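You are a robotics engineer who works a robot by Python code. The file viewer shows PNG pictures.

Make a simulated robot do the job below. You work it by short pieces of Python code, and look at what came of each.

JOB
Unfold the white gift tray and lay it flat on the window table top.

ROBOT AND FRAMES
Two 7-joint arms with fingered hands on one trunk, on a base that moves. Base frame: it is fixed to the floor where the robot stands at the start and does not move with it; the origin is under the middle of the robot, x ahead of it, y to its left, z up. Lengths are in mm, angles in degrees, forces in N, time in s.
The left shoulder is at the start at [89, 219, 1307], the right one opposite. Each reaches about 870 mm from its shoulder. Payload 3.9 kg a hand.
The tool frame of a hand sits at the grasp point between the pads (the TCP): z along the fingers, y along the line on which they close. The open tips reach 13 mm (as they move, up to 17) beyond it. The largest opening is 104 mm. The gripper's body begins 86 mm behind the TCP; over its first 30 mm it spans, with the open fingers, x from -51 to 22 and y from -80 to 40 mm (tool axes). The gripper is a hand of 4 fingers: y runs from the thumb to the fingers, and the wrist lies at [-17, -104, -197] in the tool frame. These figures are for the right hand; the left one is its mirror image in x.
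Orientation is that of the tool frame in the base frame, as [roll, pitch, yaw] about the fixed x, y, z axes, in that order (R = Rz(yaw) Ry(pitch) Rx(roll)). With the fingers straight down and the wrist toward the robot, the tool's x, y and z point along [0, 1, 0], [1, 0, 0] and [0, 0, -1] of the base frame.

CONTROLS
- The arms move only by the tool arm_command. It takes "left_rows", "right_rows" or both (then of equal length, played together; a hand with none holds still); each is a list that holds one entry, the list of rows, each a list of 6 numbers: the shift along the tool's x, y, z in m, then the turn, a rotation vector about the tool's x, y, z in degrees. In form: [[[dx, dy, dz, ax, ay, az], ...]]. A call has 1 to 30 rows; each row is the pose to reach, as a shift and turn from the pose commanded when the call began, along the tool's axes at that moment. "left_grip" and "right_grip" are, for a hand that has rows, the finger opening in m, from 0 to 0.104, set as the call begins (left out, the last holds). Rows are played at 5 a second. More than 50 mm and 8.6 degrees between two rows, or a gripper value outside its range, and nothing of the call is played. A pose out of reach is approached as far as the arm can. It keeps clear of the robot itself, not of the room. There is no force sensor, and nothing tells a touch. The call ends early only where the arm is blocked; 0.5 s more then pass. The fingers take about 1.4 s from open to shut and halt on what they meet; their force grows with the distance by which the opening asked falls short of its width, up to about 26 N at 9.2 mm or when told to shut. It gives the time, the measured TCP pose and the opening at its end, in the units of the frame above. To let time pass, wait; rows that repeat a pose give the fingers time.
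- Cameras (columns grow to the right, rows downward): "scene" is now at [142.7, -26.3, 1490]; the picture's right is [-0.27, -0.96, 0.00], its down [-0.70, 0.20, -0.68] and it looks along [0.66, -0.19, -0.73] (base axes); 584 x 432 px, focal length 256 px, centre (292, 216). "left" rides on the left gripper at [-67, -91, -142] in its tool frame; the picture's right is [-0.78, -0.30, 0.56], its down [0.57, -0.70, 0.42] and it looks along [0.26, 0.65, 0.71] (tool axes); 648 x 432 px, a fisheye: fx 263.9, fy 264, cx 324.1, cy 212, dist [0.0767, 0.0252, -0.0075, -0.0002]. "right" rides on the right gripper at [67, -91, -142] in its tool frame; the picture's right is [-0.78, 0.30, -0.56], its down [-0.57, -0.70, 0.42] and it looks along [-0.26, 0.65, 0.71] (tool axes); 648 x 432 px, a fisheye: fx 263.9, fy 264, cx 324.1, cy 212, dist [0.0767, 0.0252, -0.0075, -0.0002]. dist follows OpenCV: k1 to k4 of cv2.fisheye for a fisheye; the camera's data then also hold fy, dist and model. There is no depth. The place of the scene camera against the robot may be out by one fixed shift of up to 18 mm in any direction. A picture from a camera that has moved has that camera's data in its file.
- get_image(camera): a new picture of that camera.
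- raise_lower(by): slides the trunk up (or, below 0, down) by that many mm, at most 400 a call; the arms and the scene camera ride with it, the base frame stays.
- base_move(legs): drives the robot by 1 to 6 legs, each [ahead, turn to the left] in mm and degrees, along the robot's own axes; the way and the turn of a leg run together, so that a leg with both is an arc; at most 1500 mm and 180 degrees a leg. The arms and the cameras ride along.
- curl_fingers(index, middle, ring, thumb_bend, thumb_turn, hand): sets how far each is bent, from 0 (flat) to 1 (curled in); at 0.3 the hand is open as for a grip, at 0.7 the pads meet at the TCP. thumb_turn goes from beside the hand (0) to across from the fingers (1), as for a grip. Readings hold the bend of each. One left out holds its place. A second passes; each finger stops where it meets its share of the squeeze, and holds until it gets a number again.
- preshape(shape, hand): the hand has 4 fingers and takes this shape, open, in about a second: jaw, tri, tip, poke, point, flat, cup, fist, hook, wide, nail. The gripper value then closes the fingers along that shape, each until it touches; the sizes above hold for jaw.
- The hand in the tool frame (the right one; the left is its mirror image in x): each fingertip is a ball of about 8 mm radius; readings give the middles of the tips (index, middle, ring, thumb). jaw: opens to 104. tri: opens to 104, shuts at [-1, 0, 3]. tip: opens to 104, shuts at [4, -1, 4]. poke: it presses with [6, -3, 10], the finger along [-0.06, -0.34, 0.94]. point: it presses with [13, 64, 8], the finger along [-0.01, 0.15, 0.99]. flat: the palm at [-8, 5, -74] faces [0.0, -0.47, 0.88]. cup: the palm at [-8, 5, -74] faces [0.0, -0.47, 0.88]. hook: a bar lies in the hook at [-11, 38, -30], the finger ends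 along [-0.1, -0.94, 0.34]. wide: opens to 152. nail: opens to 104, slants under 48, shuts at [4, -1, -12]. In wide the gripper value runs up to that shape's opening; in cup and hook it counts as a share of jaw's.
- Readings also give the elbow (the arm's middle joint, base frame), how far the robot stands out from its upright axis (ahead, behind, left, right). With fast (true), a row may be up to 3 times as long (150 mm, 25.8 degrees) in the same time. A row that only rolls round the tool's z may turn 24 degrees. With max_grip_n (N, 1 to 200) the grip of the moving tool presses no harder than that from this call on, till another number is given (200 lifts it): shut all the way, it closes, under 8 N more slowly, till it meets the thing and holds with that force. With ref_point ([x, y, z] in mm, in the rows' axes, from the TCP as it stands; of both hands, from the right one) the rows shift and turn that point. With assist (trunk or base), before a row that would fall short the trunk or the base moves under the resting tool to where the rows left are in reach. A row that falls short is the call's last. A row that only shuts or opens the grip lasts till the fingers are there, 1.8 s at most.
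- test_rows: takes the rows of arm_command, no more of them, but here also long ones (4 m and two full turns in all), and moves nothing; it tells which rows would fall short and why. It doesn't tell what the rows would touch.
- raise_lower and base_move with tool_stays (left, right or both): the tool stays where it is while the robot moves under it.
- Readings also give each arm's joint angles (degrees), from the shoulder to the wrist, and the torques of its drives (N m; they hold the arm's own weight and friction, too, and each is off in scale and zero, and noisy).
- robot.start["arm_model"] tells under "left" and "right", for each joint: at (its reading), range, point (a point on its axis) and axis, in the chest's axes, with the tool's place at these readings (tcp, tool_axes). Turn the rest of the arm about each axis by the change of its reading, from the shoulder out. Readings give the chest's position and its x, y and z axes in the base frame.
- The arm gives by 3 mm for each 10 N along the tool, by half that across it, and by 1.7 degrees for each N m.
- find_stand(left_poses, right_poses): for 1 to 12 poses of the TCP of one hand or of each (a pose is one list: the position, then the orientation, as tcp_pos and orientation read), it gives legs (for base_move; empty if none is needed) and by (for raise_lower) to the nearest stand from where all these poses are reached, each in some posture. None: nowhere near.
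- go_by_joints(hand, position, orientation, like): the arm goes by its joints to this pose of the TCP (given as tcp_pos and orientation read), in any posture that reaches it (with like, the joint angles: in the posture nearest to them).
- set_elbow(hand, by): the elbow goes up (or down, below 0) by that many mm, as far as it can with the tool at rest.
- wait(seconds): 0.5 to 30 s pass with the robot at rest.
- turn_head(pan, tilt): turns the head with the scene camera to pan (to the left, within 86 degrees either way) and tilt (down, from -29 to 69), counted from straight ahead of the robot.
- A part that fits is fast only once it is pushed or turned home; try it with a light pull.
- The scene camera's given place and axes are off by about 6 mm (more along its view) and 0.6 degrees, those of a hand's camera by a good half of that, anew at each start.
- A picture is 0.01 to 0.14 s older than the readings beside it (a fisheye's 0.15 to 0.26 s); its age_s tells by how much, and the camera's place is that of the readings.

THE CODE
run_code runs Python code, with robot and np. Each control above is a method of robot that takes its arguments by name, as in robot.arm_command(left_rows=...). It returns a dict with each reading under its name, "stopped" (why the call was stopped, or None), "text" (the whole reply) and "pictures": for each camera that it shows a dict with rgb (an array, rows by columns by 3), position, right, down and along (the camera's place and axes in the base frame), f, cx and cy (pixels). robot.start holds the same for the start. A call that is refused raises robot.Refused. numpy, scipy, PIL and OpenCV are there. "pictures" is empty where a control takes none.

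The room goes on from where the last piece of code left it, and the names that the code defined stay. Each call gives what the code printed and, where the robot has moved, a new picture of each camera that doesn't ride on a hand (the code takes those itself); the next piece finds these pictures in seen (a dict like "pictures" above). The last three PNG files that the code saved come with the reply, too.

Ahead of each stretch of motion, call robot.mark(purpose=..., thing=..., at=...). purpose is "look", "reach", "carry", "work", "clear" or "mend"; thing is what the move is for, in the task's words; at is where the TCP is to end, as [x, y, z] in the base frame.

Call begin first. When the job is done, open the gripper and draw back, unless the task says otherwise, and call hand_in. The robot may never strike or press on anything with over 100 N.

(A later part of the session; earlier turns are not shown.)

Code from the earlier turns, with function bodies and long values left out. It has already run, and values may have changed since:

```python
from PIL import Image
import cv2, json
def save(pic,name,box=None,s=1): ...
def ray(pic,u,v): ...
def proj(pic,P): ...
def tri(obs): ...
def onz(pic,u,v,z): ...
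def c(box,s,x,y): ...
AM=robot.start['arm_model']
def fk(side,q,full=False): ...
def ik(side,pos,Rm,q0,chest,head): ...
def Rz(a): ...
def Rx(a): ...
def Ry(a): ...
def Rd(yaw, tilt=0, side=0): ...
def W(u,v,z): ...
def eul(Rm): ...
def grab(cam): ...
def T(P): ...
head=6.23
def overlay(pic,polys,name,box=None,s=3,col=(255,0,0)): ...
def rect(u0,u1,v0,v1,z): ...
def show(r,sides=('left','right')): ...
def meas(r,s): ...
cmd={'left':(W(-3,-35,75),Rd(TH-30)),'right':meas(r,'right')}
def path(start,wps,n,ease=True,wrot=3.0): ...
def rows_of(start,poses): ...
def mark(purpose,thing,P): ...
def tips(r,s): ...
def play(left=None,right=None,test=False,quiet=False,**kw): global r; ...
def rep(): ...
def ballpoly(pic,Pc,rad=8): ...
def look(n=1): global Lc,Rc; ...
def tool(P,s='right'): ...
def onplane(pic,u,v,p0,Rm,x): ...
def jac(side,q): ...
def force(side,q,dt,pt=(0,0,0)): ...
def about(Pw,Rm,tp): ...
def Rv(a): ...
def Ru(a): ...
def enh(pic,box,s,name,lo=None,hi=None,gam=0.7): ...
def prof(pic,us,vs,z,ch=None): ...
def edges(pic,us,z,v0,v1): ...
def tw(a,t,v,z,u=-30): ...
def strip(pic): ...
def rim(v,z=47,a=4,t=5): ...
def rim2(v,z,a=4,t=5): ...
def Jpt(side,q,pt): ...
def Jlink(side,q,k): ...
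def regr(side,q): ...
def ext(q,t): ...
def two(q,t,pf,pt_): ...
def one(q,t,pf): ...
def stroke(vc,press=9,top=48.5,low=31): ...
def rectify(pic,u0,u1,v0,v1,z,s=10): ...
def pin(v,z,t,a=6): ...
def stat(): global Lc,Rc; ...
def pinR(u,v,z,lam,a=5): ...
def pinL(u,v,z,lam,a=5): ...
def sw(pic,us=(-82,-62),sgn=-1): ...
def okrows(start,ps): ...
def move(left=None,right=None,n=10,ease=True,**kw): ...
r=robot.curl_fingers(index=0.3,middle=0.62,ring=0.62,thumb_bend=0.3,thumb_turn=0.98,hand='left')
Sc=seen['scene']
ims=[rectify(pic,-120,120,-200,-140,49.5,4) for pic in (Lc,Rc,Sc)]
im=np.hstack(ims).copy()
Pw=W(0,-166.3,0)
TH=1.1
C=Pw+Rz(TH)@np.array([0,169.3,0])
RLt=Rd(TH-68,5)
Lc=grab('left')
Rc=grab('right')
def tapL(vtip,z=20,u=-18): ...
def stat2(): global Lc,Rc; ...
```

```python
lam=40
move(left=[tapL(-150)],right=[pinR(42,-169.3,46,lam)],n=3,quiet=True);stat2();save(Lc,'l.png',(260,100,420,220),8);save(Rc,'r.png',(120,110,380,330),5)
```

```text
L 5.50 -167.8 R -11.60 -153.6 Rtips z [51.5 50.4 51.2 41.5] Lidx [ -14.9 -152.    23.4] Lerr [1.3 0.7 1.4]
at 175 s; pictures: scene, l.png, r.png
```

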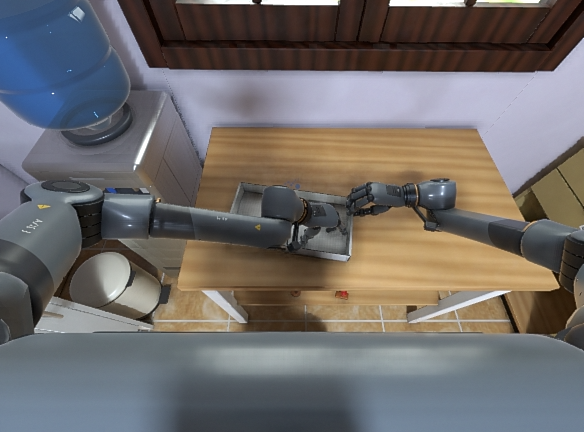

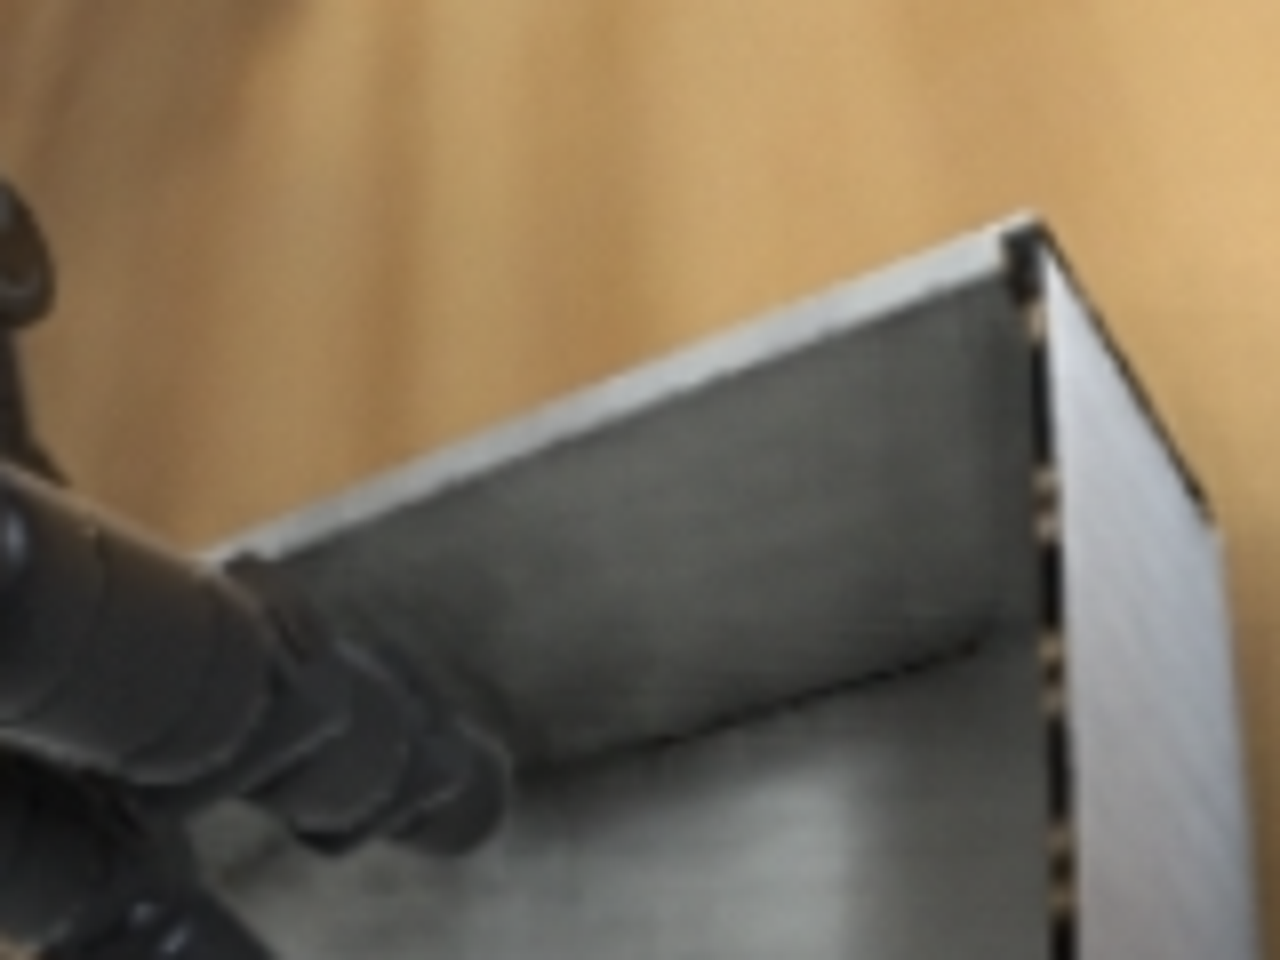

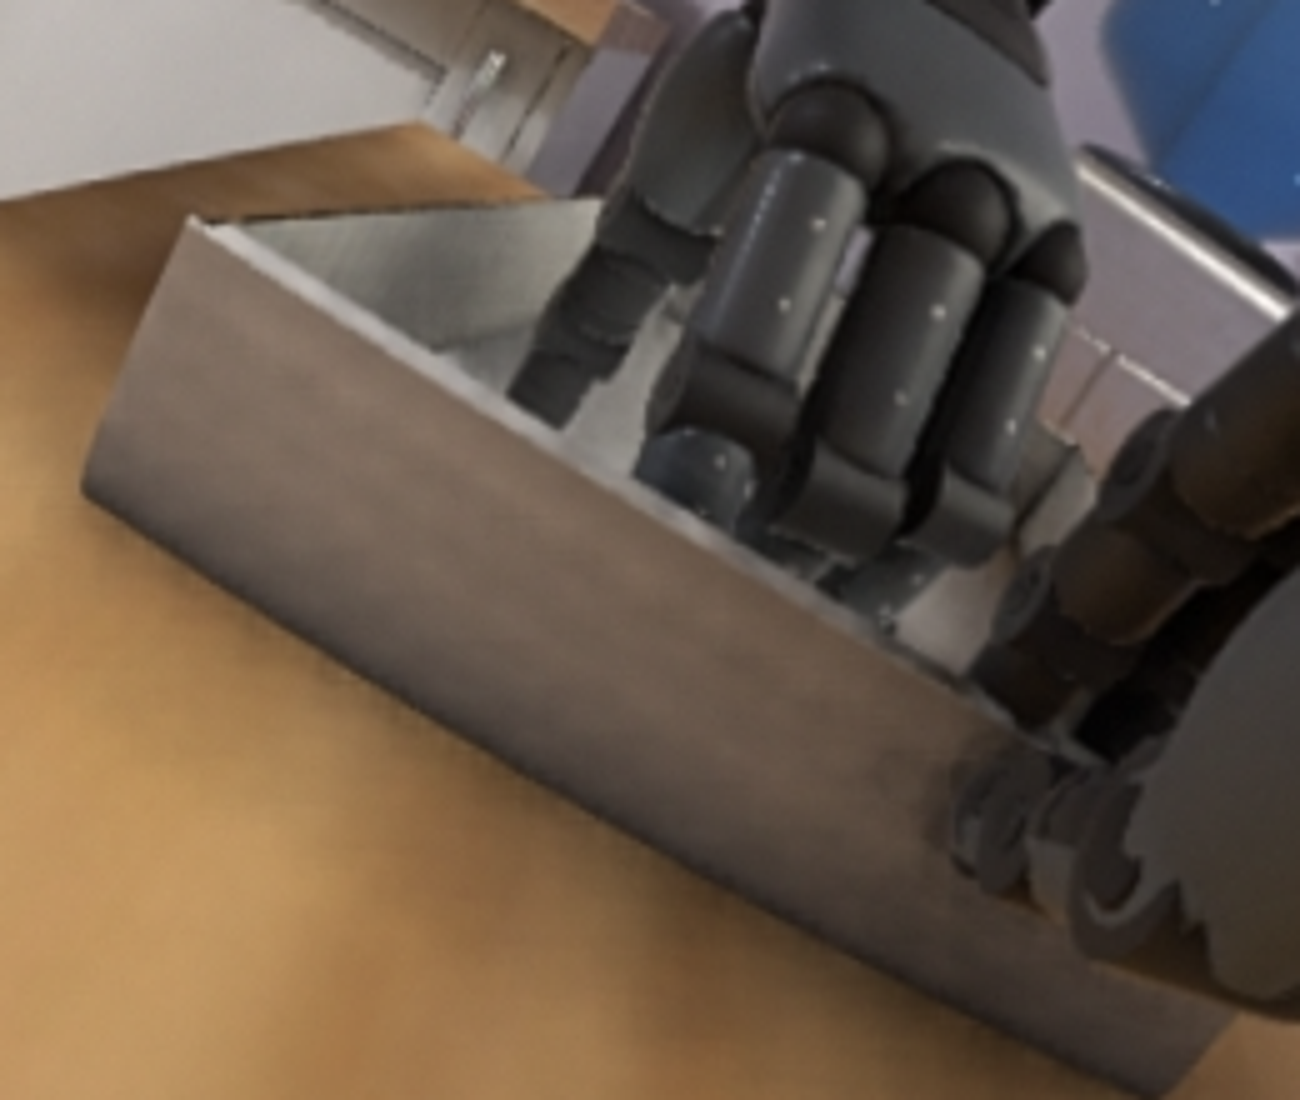

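```python
import inspect
S=grab('scene'); Lc=grab('left'); Rc=grab('right')
save(S,'s.png',None,2) if False else None
from PIL import Image
Image.fromarray(S['rgb']).resize((1168,864),Image.LANCZOS).save('s.png')
Image.fromarray(Lc['rgb']).resize((1296,864),Image.LANCZOS).save('l.png')
Image.fromarray(Rc['rgb']).resize((1296,864),Image.LANCZOS).save('r.png')
print(r['text'])
```

```text
time_s: 174.9
left_tcp_pos: [698.3, -277.8, 833.4]
left_orientation: [175.3, 0.0, 23.3]
left_width: 111.3
left_shape: fingers
left_bend: [0.32, 0.62, 0.62, 0.22, 0.94]
left_fingertips: [[-12.1, 58.1, 2.8], [10.5, 17.9, 3.9], [30.9, 18.4, -0.6], [-4.4, -67.8, -1.7]]
left_joint angles: [51.6, 35.4, -92.0, 101.6, 34.0, -27.4, 26.2]
left_joint torques: [10.69, 2.11, 5.68, 3.91, -0.57, 0.45, -0.22]
left_elbow: [527.7, 132.3, 1149.4]
right_tcp_pos: [767.2, -356.6, 860.3]
right_orientation: [140.8, -5.1, -178.6]
right_width: 3.0
right_shape: jaw
right_bend: [0.67, 0.68, 0.68, 0.68, 1.0]
right_fingertips: [[8.0, 10.7, 5.5], [-10.8, 10.1, 4.3], [-29.6, 9.9, 0.9], [0.5, -9.0, 1.5]]
right_joint angles: [35.8, 55.9, -80.8, 63.3, -2.5, 66.0, 48.9]
right_joint torques: [9.35, 6.79, 8.8, 1.69, 1.23, 0.56, -0.01]
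right_elbow: [531.7, -633.8, 1155.2]
left joints allow a turn about the tool's z of: [20.0, -110.0]
right joints allow a turn about the tool's z of: [230.0, -360.0]
trunk travel left (down, up): [-748.0, 192.0]
robot x, y, heading: [261.5, -230.7, 6.5]
stands out: [550.0, 241.0, 402.0, 497.0]
chest position: [258.1, -230.8, 1293.4]
chest axes: [[0.9942, 0.1078, 0.0003], [-0.1078, 0.9942, -0.0001], [-0.0003, 0.0001, 1.0]]
head pan, tilt: [0.1, 59.9]
at 175 s; pictures: s.png, l.png, r.png
```

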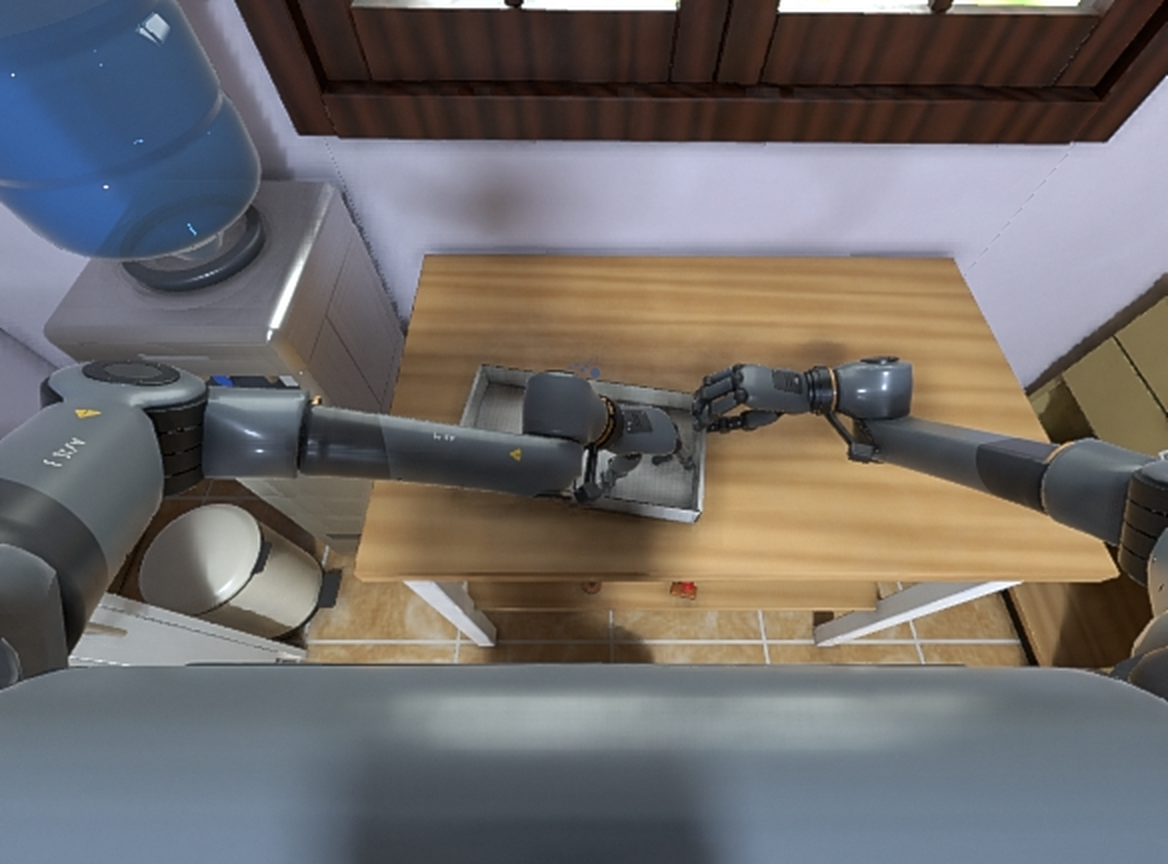

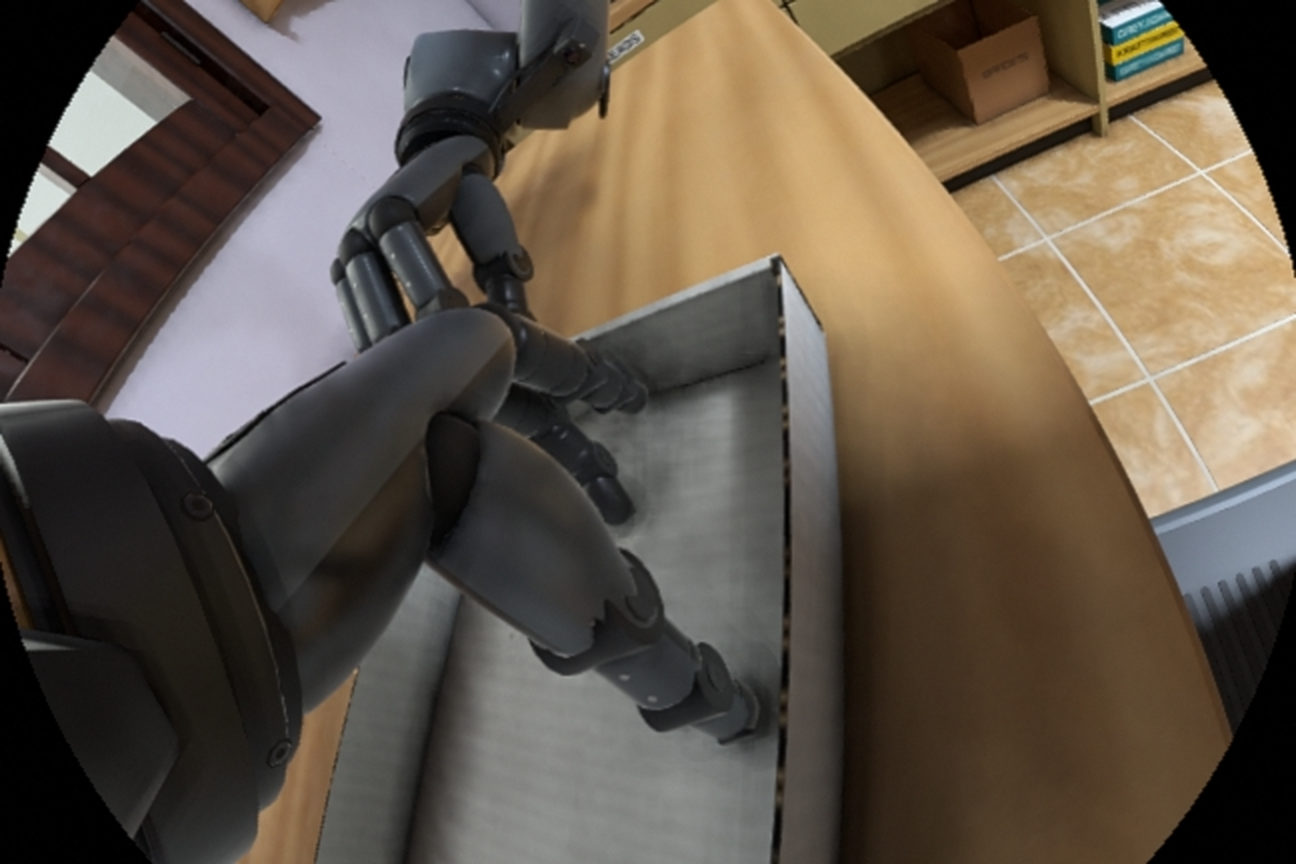

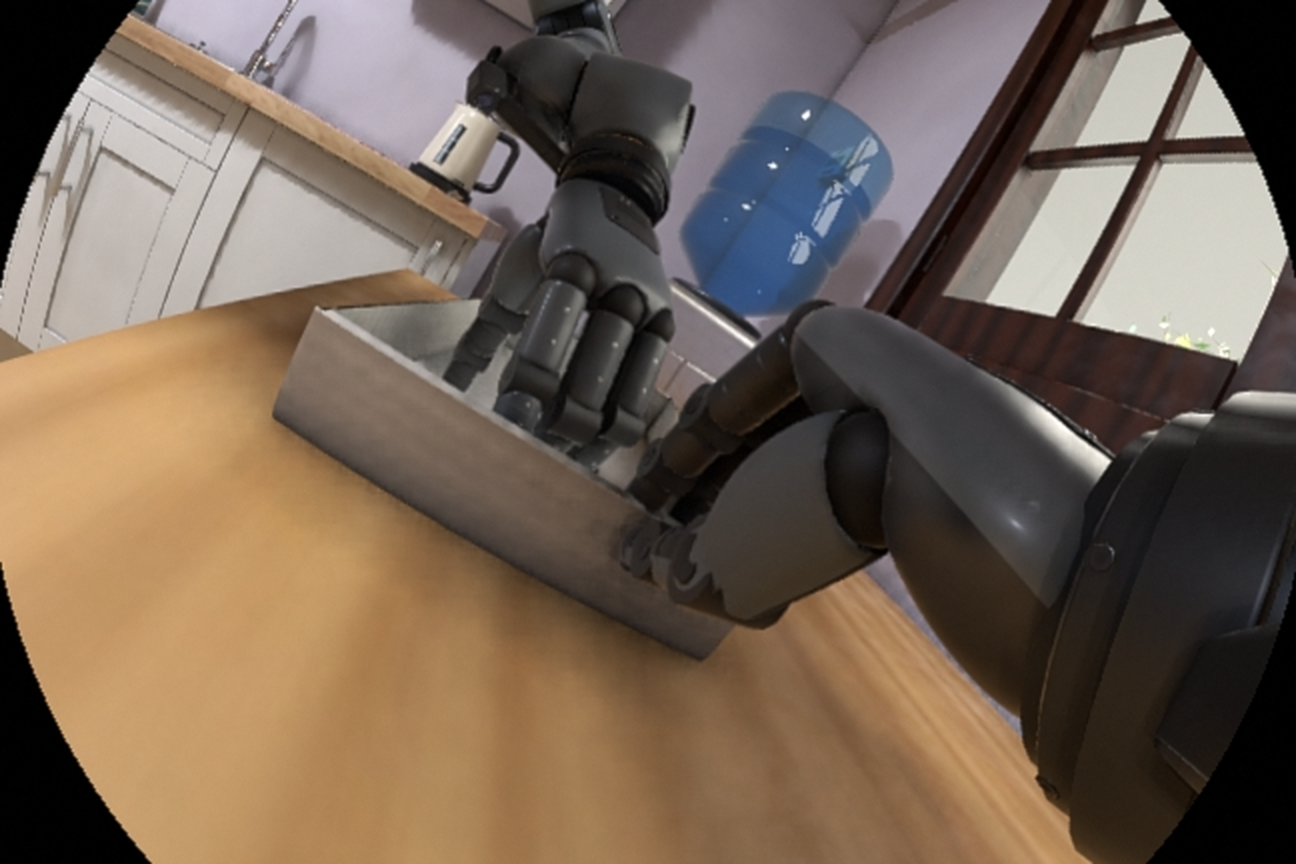

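```python
save(Rc,'r.png',(120,130,400,350),4)
save(Lc,'l.png',(260,110,440,260),6)
save(S,'s.png',(215,170,375,275),7)
```

```text
at 175 s; pictures: r.png, l.png, s.png
```

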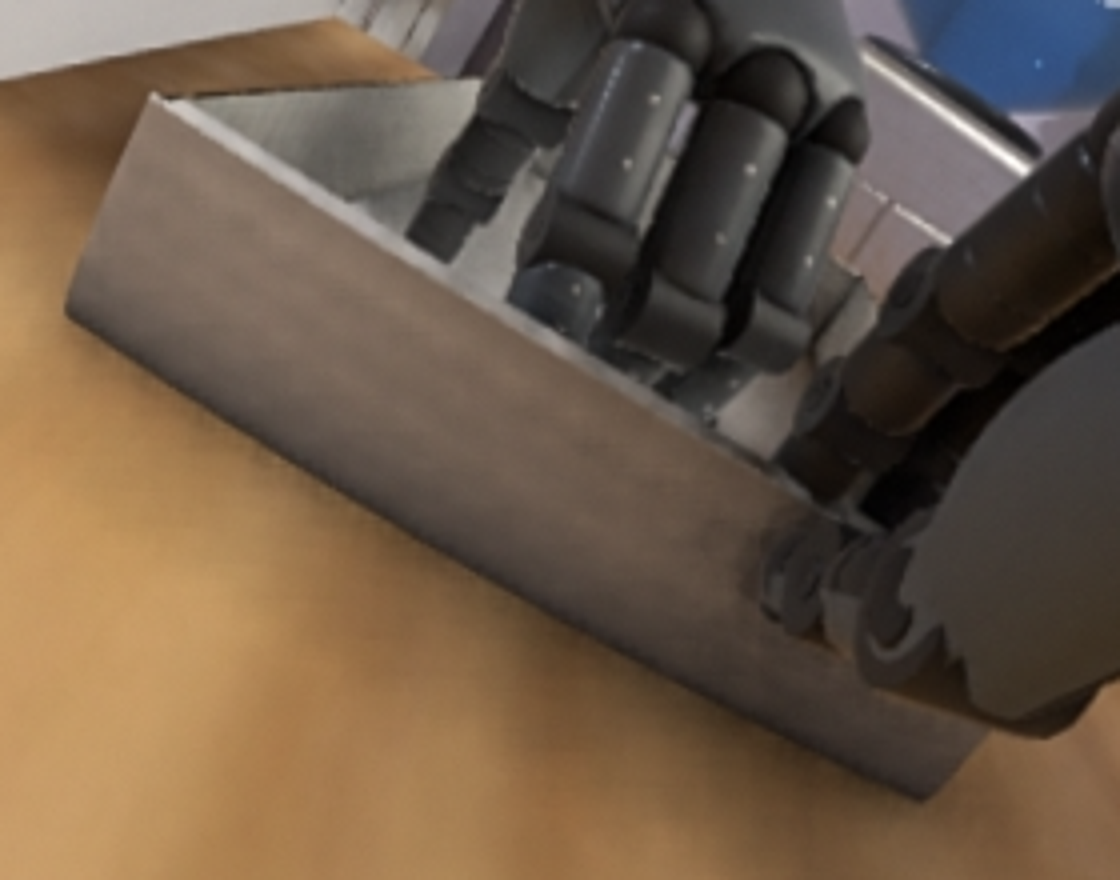

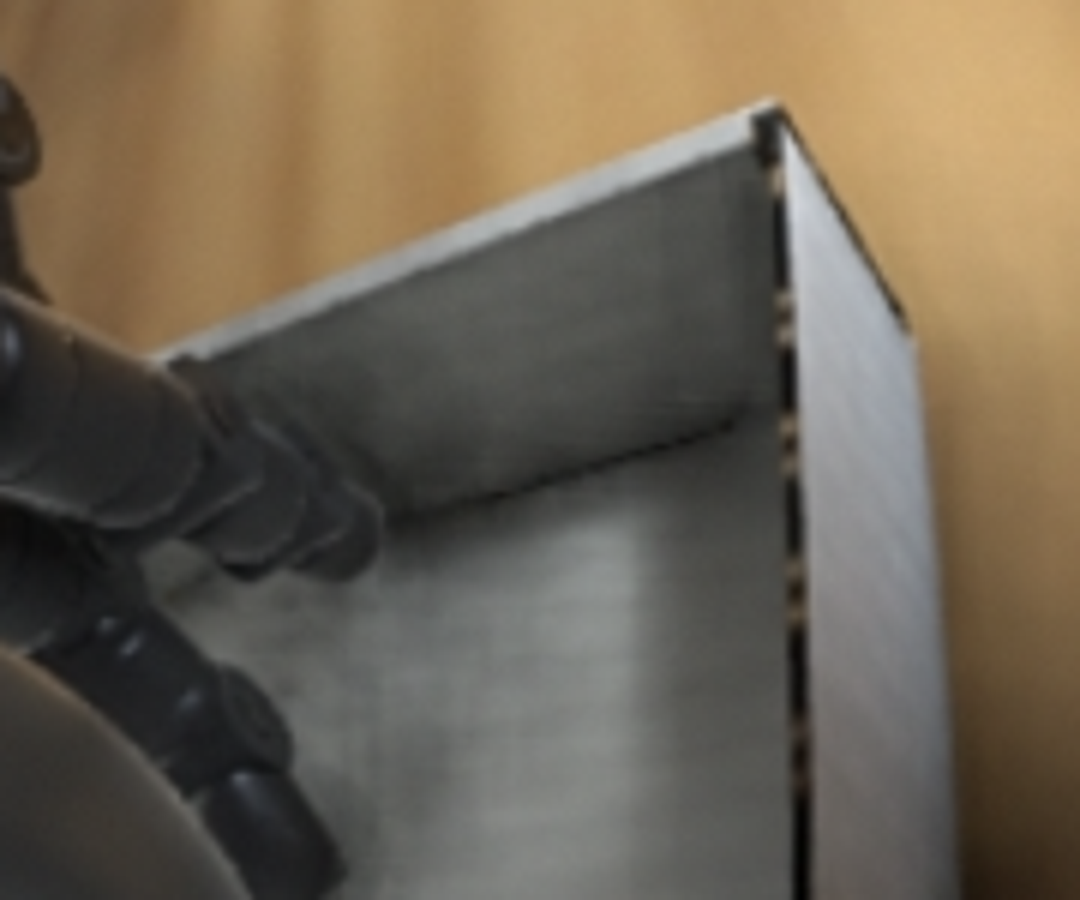

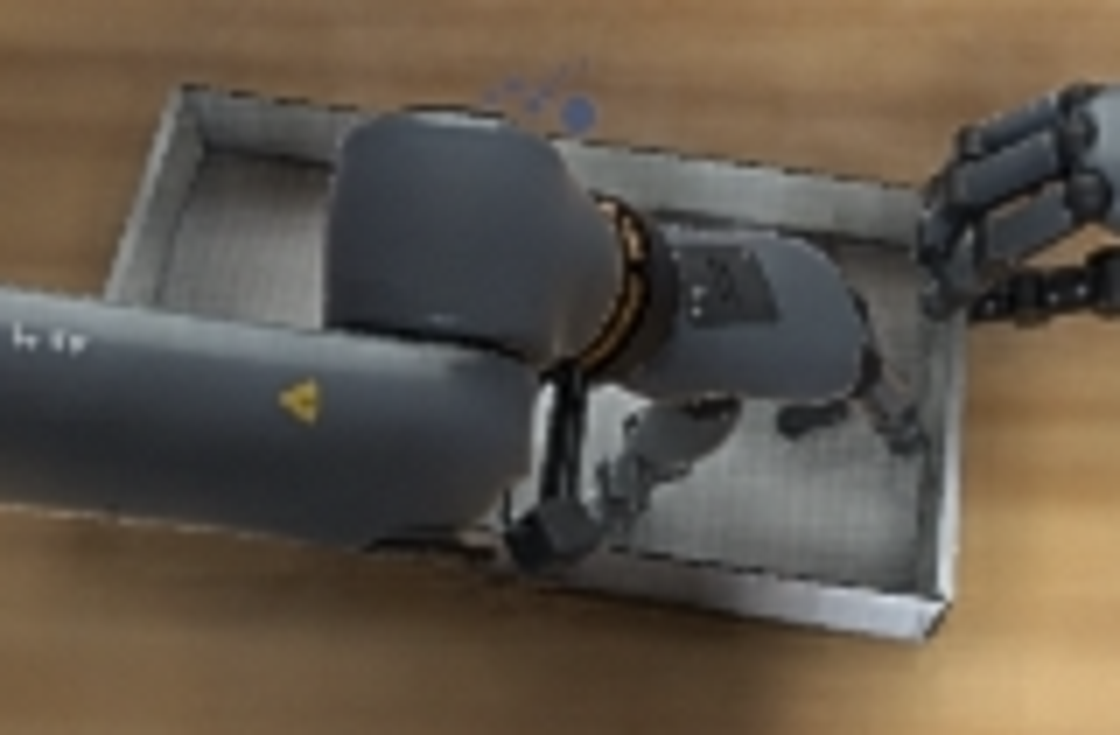

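```python
bR=(120,130);bL=(260,110);bS=(215,170)
print('R bottom near',T(onz(Rc,*c(bR,4,66,312),816)),'far',T(onz(Rc,*c(bR,4,922,802),816)),'top near',T(onz(Rc,*c(bR,4,152,96),861.5)))
print('tri top near',[ (T(p),e) for p,e in [tri([(Rc,*c(bR,4,152,94)),(Lc,*c(bL,6,776,100))])]])
print('tri bottom near',[ (T(p),e) for p,e in [tri([(Rc,*c(bR,4,66,312)),(Lc,*c(bL,6,912,335))])]])
print('L near wall top',T(onz(Lc,*c(bL,6,778,160),860)),T(onz(Lc,*c(bL,6,800,890),860)),T(onz(Lc,391.5,430,860)))
print('L near wall bottom',T(onz(Lc,*c(bL,6,915,345),816)),T(onz(Lc,*c(bL,6,962,890),816)))
print('S',[T(onz(S,*c(bS,7,x,y),861)) for x,y in [(178,86),(915,188),(952,600),(615,548),(965,330)]])
print(tips(r,'right'),tips(r,'left'))
```

```text
R bottom near [ -95.6 -150.3    4. ] far [  97.2 -164.5    4. ] top near [ -96.2 -151.8   49.5]
tri top near [(array([ -93.8, -160.5,   52.6]), array([1., 1.]))]
tri bottom near [(array([ -92.4, -161.9,   10.4]), array([1.5, 1.5]))]
L near wall top [ -92.4 -157.4   48. ] [-87.  -76.3  48. ] [-84.5  -5.   48. ]
L near wall bottom [ -92.4 -166.8    4. ] [-88.  -92.9   4. ]
S [array([118.4, 170.4,  49. ]), array([  93.8, -141.7,   49. ]), array([ -85.9, -152.4,   49. ]), array([-76.6, -29.9,  49. ]), array([  27.8, -160.3,   49. ])]
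[[  33.9 -161.9   51.5]
 [  52.7 -163.1   50.4]
 [  71.6 -165.3   51.2]
 [  40.6 -179.7   41.5]] [[ -14.9 -152.    23.4]
 [  -9.1 -106.4   19. ]
 [   9.9  -98.8   23.5]
 [ -55.3  -32.5   17.5]]
at 175 s; pictures: none, as the robot has not moved
```

```python
Pw=W(0,-166.6,0);TH=-2.7;C=Pw+Rz(TH)@np.array([0,169.3,0]);print(C,tips(r,'right'),tips(r,'left'))
def up(ps,dz,dv=0,du=0): return (ps[0]+Rz(TH)@np.array([du,dv,dz]),ps[1])
for lam in (-30,-20):
    Lp=pinL(-52,-169.3,44.5,lam);Rp=pinR(45,-169.3,44.5,lam)
    Lw=[up(cmd['left'],42,6),up(Lp,30,8),Lp];Rw=[up(pinR(43,-169.3,46,34),2),up(pinR(45,-169.3,46,0),3),Rp]
    move(left=Lw,right=Rw,n=16,test=True)
    for s,p in (('left',Lp),('right',Rp)):
        print(s,ik(s,p[0],p[1],np.array(r[s+'_joint angles']),np.array(r['chest position']),head))
print(AM['left']['range'],AM['right']['range'])
```

```text
[ 733.3 -181.2  812. ] [[  33.5 -162.4   51.5]
 [  52.3 -162.3   50.4]
 [  71.4 -163.2   51.2]
 [  41.4 -179.7   41.5]] [[ -15.8 -155.7   23.4]
 [ -13.  -109.8   19. ]
 [   5.3 -101.    23.5]
 [ -64.1  -39.2   17.5]]
every row is in reach
left fingertips at the last pose, as now bent (base frame): [[663.0, -396.0, 885.0], [685.0, -364.0, 863.0], [705.0, -364.0, 865.0], [670.0, -286.0, 826.0]]
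right fingertips at the last pose, as now bent (base frame): [[762.0, -344.0, 851.0], [781.0, -345.0, 850.0], [800.0, -344.0, 851.0], [770.0, -360.0, 862.0]]
left (array([ 30.1,  20.6, -56. ,  89.1,  95.3, -46. , -63.2]), np.float64(0.007384384522142155))
right (array([  84.9,   47.5, -122.4,   77.7,  -57.1,   42.5,  126.4]), np.float64(0.006053952614672806))
every row is in reach
left fingertips at the last pose, as now bent (base frame): [[662.0, -401.0, 876.0], [685.0, -365.0, 860.0], [705.0, -366.0, 862.0], [671.0, -282.0, 837.0]]
right fingertips at the last pose, as now bent (base frame): [[762.0, -343.0, 852.0], [781.0, -344.0, 852.0], [801.0, -344.0, 853.0], [769.0, -361.0, 861.0]]
left (array([ 41. ,  24.1, -67.9,  92.4,  89.1, -40.4, -47.4]), np.float64(0.007025684819982877))
right (array([  80.2,   54.4, -118.8,   80.7,  -49.6,   37.7,  114.7]), np.float64(0.005725431233800309))
[[-66.0, 170.0], [-23.0, 147.0], [-147.0, 147.0], [2.0, 144.0], [-164.0, 164.0], [-115.0, 115.0], [-172.0, 172.0]] [[-66.0, 170.0], [-23.0, 147.0], [-147.0, 147.0], [2.0, 144.0], [-164.0, 164.0], [-115.0, 115.0], [-172.0, 172.0]]
at 175 s; pictures: scene
```

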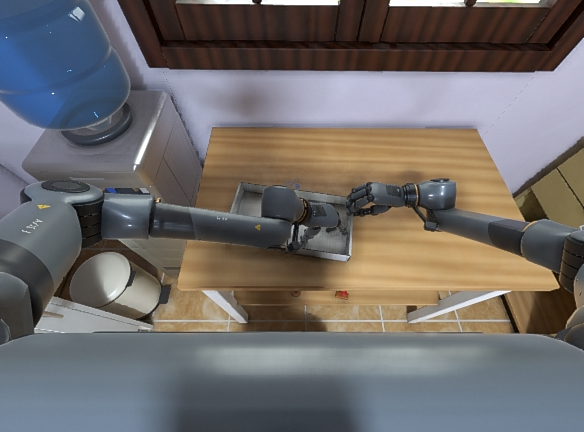

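```python
lam=-28
Lp=pinL(-52,-169.3,44.5,lam);Rp=pinR(45,-169.3,44.5,lam)
n=16
Lrows=[up(cmd['left'],7,2),up(cmd['left'],20,4)]
Lrows+=path(Lrows[-1],[up(cmd['left'],42,4),up(Lp,30,6),Lp],n-2,True)
Rrows=[cmd['right']]+path(cmd['right'],[up(pinR(43,-169.3,46,34),2),up(pinR(45,-169.3,46,0),3),Rp],n-1,True)
mark('reach','right end wall of the white gift tray',Rp[0])
play(left=Lrows,right=Rrows,left_grip=0.028,right_grip=0.028)
Lc=grab('left');Rc=grab('right')
save(Lc,'l.png',None,2);save(Rc,'r.png',None,2)
```

```text
left cmd [ -51.8 -167.9   47.1] err [ 0.2  0.4 -0.9] rot [0.2 0.3 0.3] w 27.8 [0.59, 0.6, 0.6, 0.59, 1.0] 
   q [79.5, 22.0, -124.9, 88.8, 59.1, 28.4, 18.2] tq [14.33, 3.72, 6.54, 0.71, -0.37, 0.91, -0.21] 
   tips [[-60.3, -188.7, 54.3], [-39.8, -188.3, 52.2], [-19.3, -186.4, 53.6], [-52.6, -148.1, 32.9]]
right cmd [  45.2 -167.9   47.1] err [0.1 0.5 1.1] rot [ 0.2  0.1 -0.3] w 27.2 [0.59, 0.59, 0.59, 0.6, 1.0] 
   q [85.5, 48.5, -124.2, 78.8, -53.5, 40.0, 123.4] tq [12.2, 4.66, 7.41, -2.0, 0.69, 0.01, -0.08] 
   tips [[34.9, -149.8, 36.3], [54.6, -149.9, 34.0], [75.7, -147.7, 35.8], [46.2, -188.9, 56.3]]
at 179 s; pictures: scene, l.png, r.png
```

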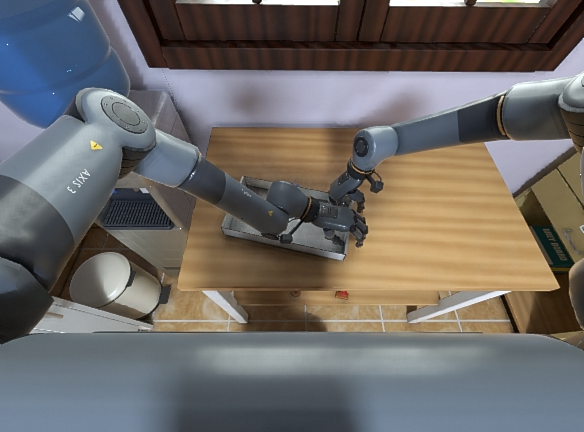

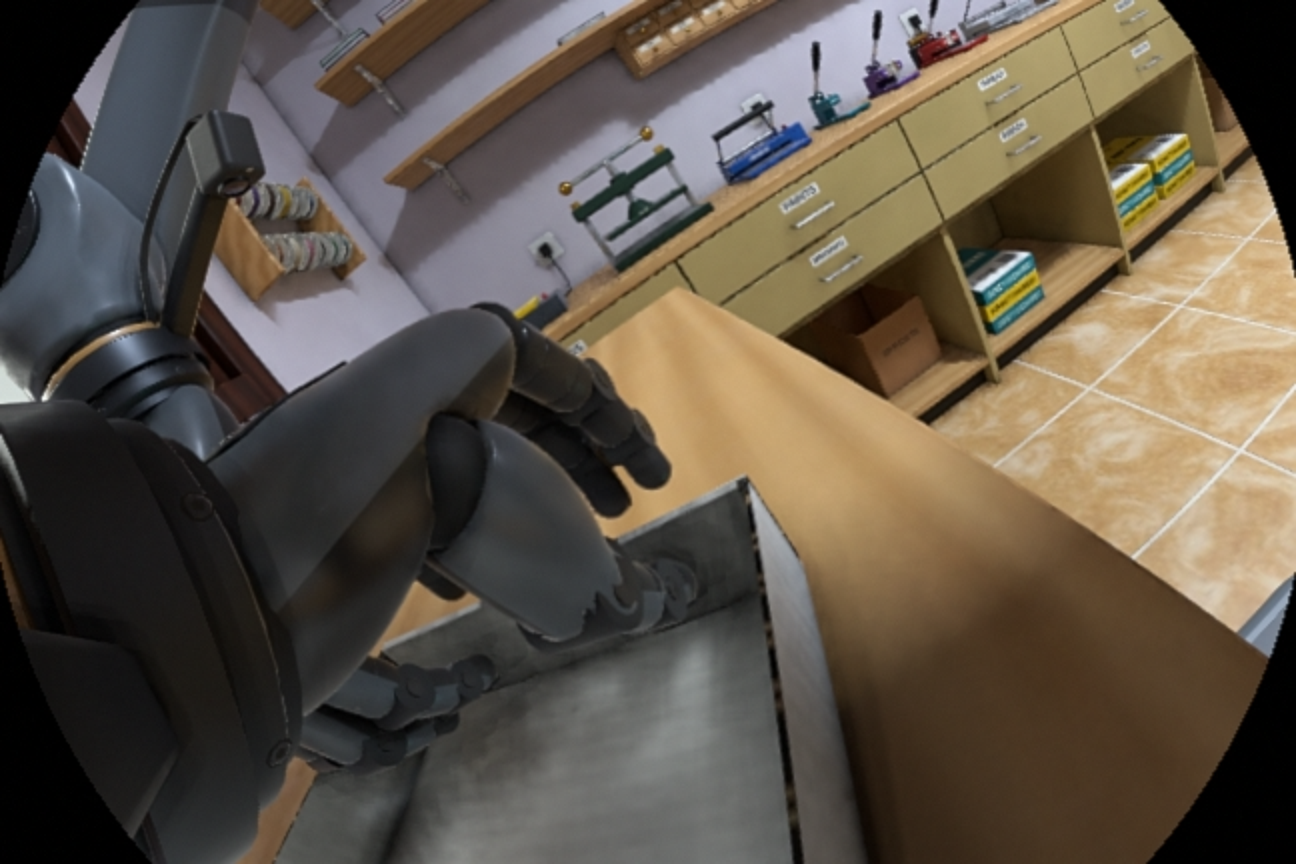

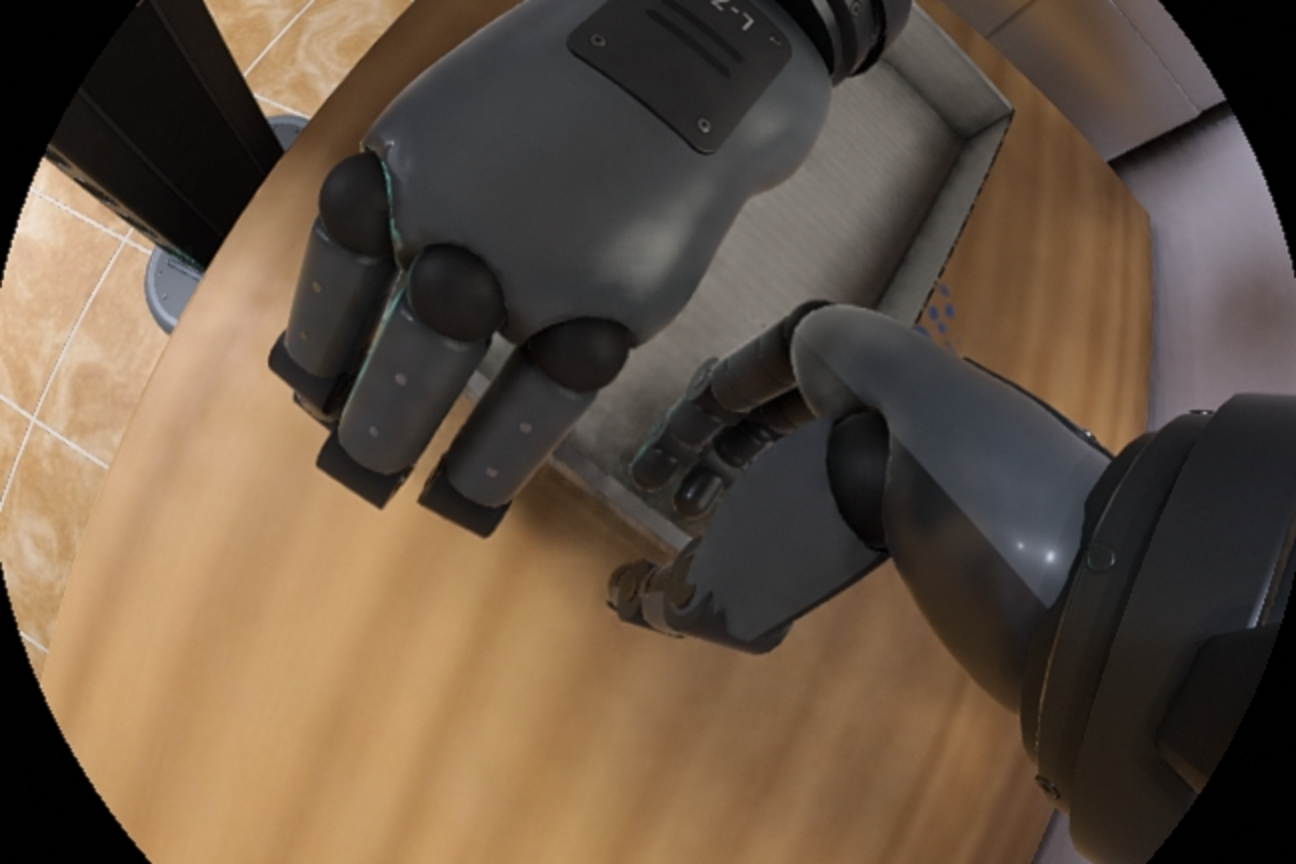

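```python
S=grab('scene')
polys=[rect(-93,93,-172.5,172.5,49.5),rect(-93,93,-172.5,172.5,4)]
overlay(S,polys,'s.png',(210,165,380,275),7)
overlay(Lc,polys,'l.png',(170,220,440,400),4)
overlay(Rc,polys,'r.png',(220,0,530,320),3.5)
```

```text
at 179 s; pictures: s.png, l.png, r.png
```

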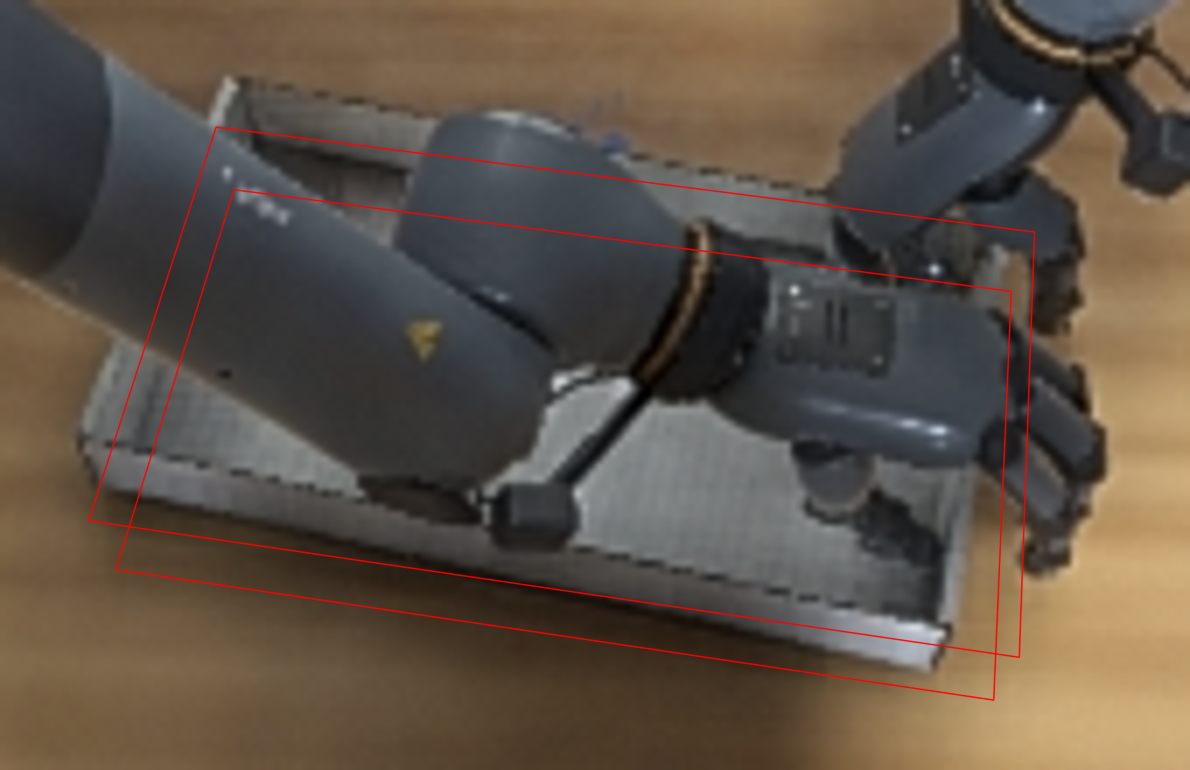

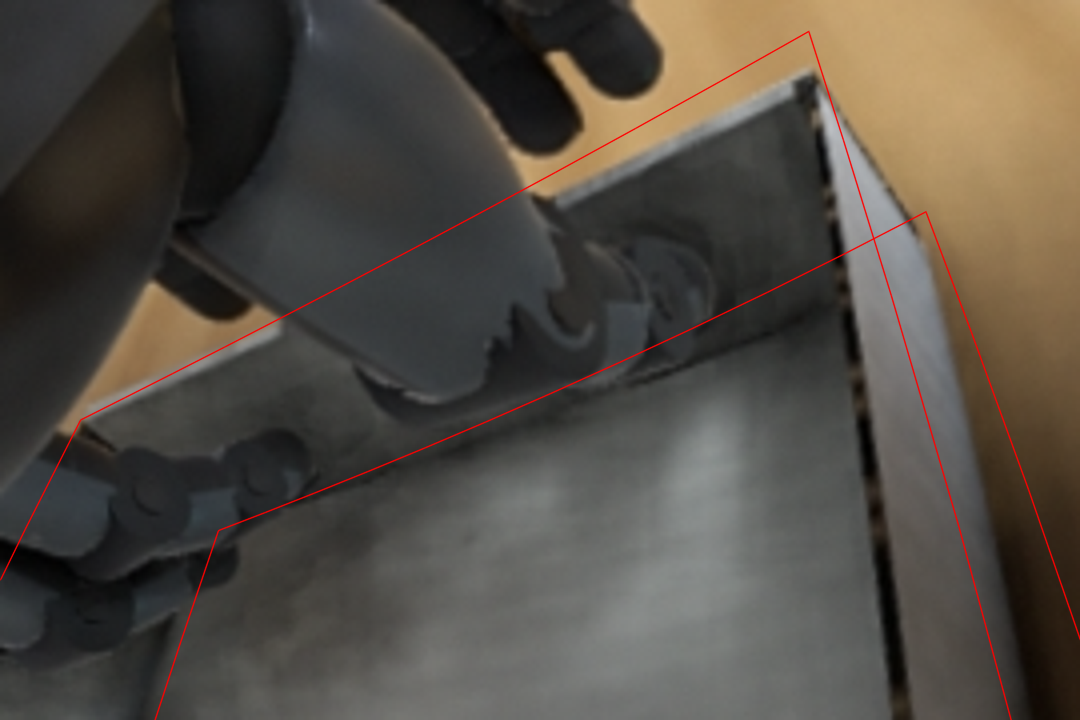

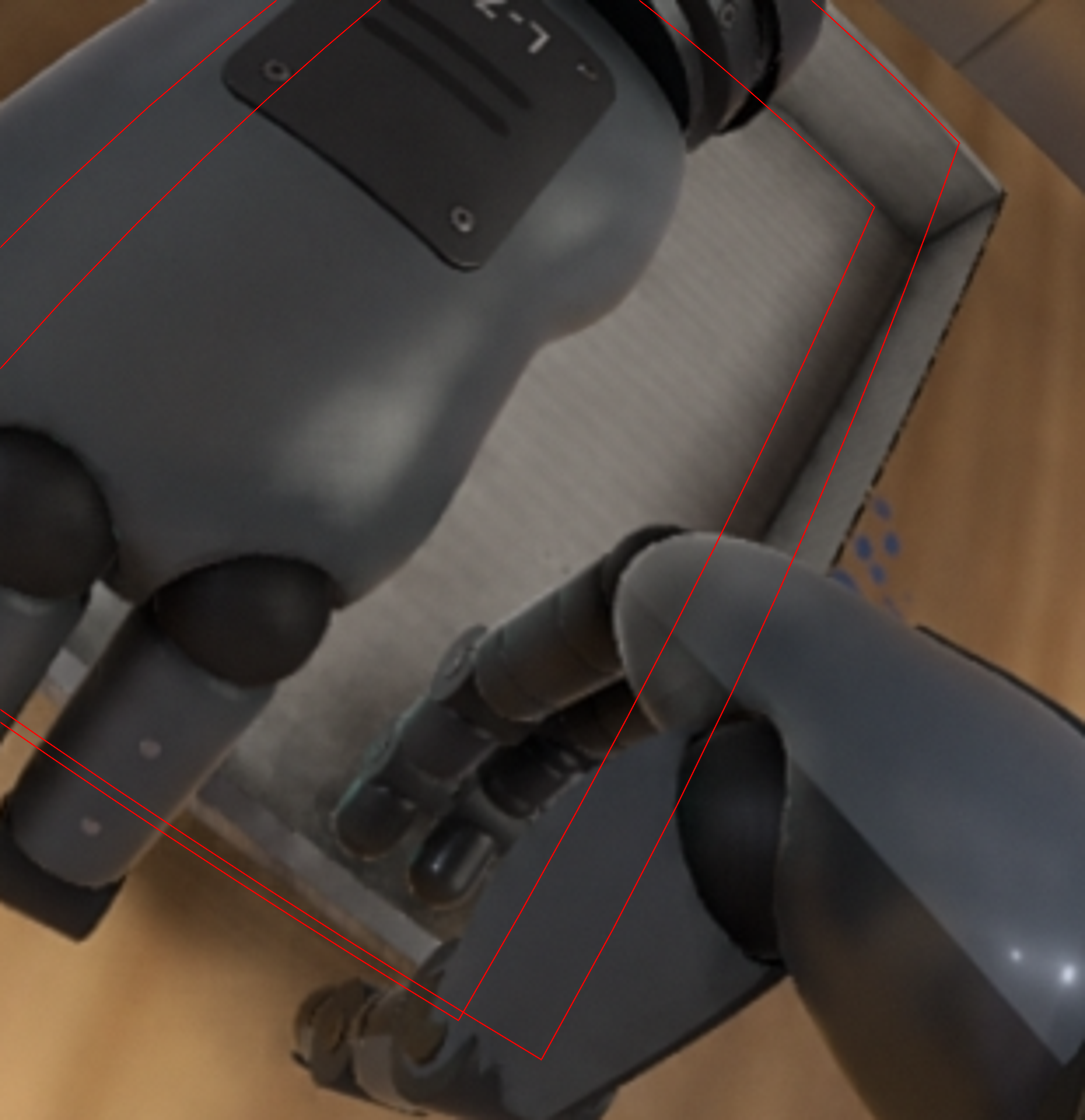

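```python
bR=(220,0);bL=(170,220);bS=(210,165)
for z in (859,861.5,864):
    print(z-812,'L near-right top',T(onz(Lc,*c(bL,4,814,71),z)),'L far-right top',T(onz(Lc,*c(bL,4,78,425),z)),'L near rim',T(onz(Lc,*c(bL,4,898,715),z-1.5)))
    print('  R far-left',T(onz(Rc,*c(bR,3.5,1006,192),z)),'far rim',T(onz(Rc,*c(bR,3.5,838,565),z-1.5)),'strip outer',T(onz(Rc,*c(bR,3.5,195,795),z)),T(onz(Rc,*c(bR,3.5,420,962),z)),'inner',T(onz(Rc,*c(bR,3.5,222,772),z)),T(onz(Rc,*c(bR,3.5,442,942),z)))
print('S',[T(onz(S,*c(bS,7,x,y),861)) for x,y in [(228,76),(78,436),(952,628),(830,195)]])
```

```text
47 L near-right top [ -91.3 -164.8   47. ] L far-right top [  98.7 -175.1   47. ] L near rim [-82.5 -65.2  45.5]
  R far-left [121.1 178.5  47. ] far rim [108.8 -24.5  45.5] strip outer [   4.7 -165.2   47. ] [  59.8 -168.4   47. ] inner [   6.5 -158.7   47. ] [  61.7 -162.7   47. ]
49.5 L near-right top [ -91.9 -160.7   49.5] L far-right top [  92.6 -170.7   49.5] L near rim [-83.4 -64.   48. ]
  R far-left [119.3 173.3  49.5] far rim [107.2 -26.8  48. ] strip outer [   4.5 -165.4   49.5] [  58.9 -168.6   49.5] inner [   6.4 -159.    49.5] [  60.7 -163.    49.5]
52 L near-right top [ -92.5 -156.6   52. ] L far-right top [  86.6 -166.3   52. ] L near rim [-84.2 -62.8  50.5]
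  R far-left [117.5 168.1  52. ] far rim [105.5 -29.   50.5] strip outer [   4.4 -165.6   52. ] [  57.9 -168.8   52. ] inner [   6.2 -159.3   52. ] [  59.7 -163.2   52. ]
S [array([120.8, 174.4,  49. ]), array([-59.1, 186.9,  49. ]), array([ -85.5, -148.4,   49. ]), array([ 98.6, -88.3,  49. ])]
at 179 s; pictures: none, as the robot has not moved
```

```python
print('before',sw(Lc,(-84,-66)))
mark('work','right end wall of the white gift tray',cmd['right'][0])
play(left=[up(cmd['left'],2)],right=[cmd['right']],left_grip=0.0,right_grip=0.0,max_grip_n=200)
r=robot.wait(seconds=0.5);rep()
Lc=grab('left');Rc=grab('right');print('after',sw(Lc,(-84,-66)))
overlay(Lc,polys,'l.png',(170,200,440,380),4)
overlay(Rc,polys,'r.png',(220,0,530,320),3.5)
```

```text
before (np.float64(5.599999999999682), np.float64(-164.60000000000116))
left cmd [ -51.8 -167.9   49.1] err [-0.6  0.5 -1.9] rot [0.2 0.3 0.4] w 17.5 [0.64, 0.63, 0.63, 0.63, 1.0] 
   q [79.7, 22.0, -124.9, 88.7, 59.0, 28.5, 18.4] tq [15.07, 2.91, 6.4, 0.22, -0.41, 1.04, -0.17] 
   tips [[-60.1, -182.0, 51.7], [-41.0, -184.2, 50.0], [-21.0, -183.0, 52.1], [-53.0, -154.2, 36.1]]
right cmd [  45.2 -167.9   47.1] err [0.1 0.6 1.1] rot [ 0.2 -0.1 -0.2] w 15.0 [0.65, 0.63, 0.64, 0.64, 1.0] 
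   q [85.5, 48.5, -124.1, 78.8, -53.4, 40.0, 123.4] tq [11.63, 4.51, 7.14, -2.05, 0.67, 0.03, -0.04] 
   tips [[37.1, -156.4, 37.4], [55.1, -154.8, 36.3], [75.6, -154.0, 38.3], [46.1, -183.7, 52.7]]
left cmd [ -51.8 -167.9   49.1] err [-0.8 -0.  -1.5] rot [0.2 0.3 0.3] w 6.3 [0.7, 0.7, 0.66, 0.64, 1.0] 
   q [79.8, 22.0, -124.9, 88.8, 59.0, 28.5, 18.4] tq [15.01, 4.21, 5.79, 0.62, -0.38, 0.74, -0.19] 
   tips [[-59.9, -175.5, 47.6], [-41.3, -177.1, 46.4], [-21.0, -179.9, 51.2], [-53.2, -154.7, 36.5]]
right cmd [  45.2 -167.9   47.1] err [-0.   0.7  1.2] rot [ 0.3 -0.1 -0.2] w 5.2 [0.68, 0.7, 0.7, 0.65, 1.0] 
   q [85.5, 48.5, -124.1, 78.8, -53.4, 39.9, 123.4] tq [11.52, 3.84, 7.13, -2.66, 0.62, 0.07, -0.08] 
   tips [[36.5, -162.0, 40.6], [55.2, -162.7, 40.8], [75.3, -161.2, 42.8], [46.0, -183.6, 52.8]]
after (np.float64(5.299999999999699), np.float64(-174.5000000000006))
at 180 s; pictures: scene, l.png, r.png
```

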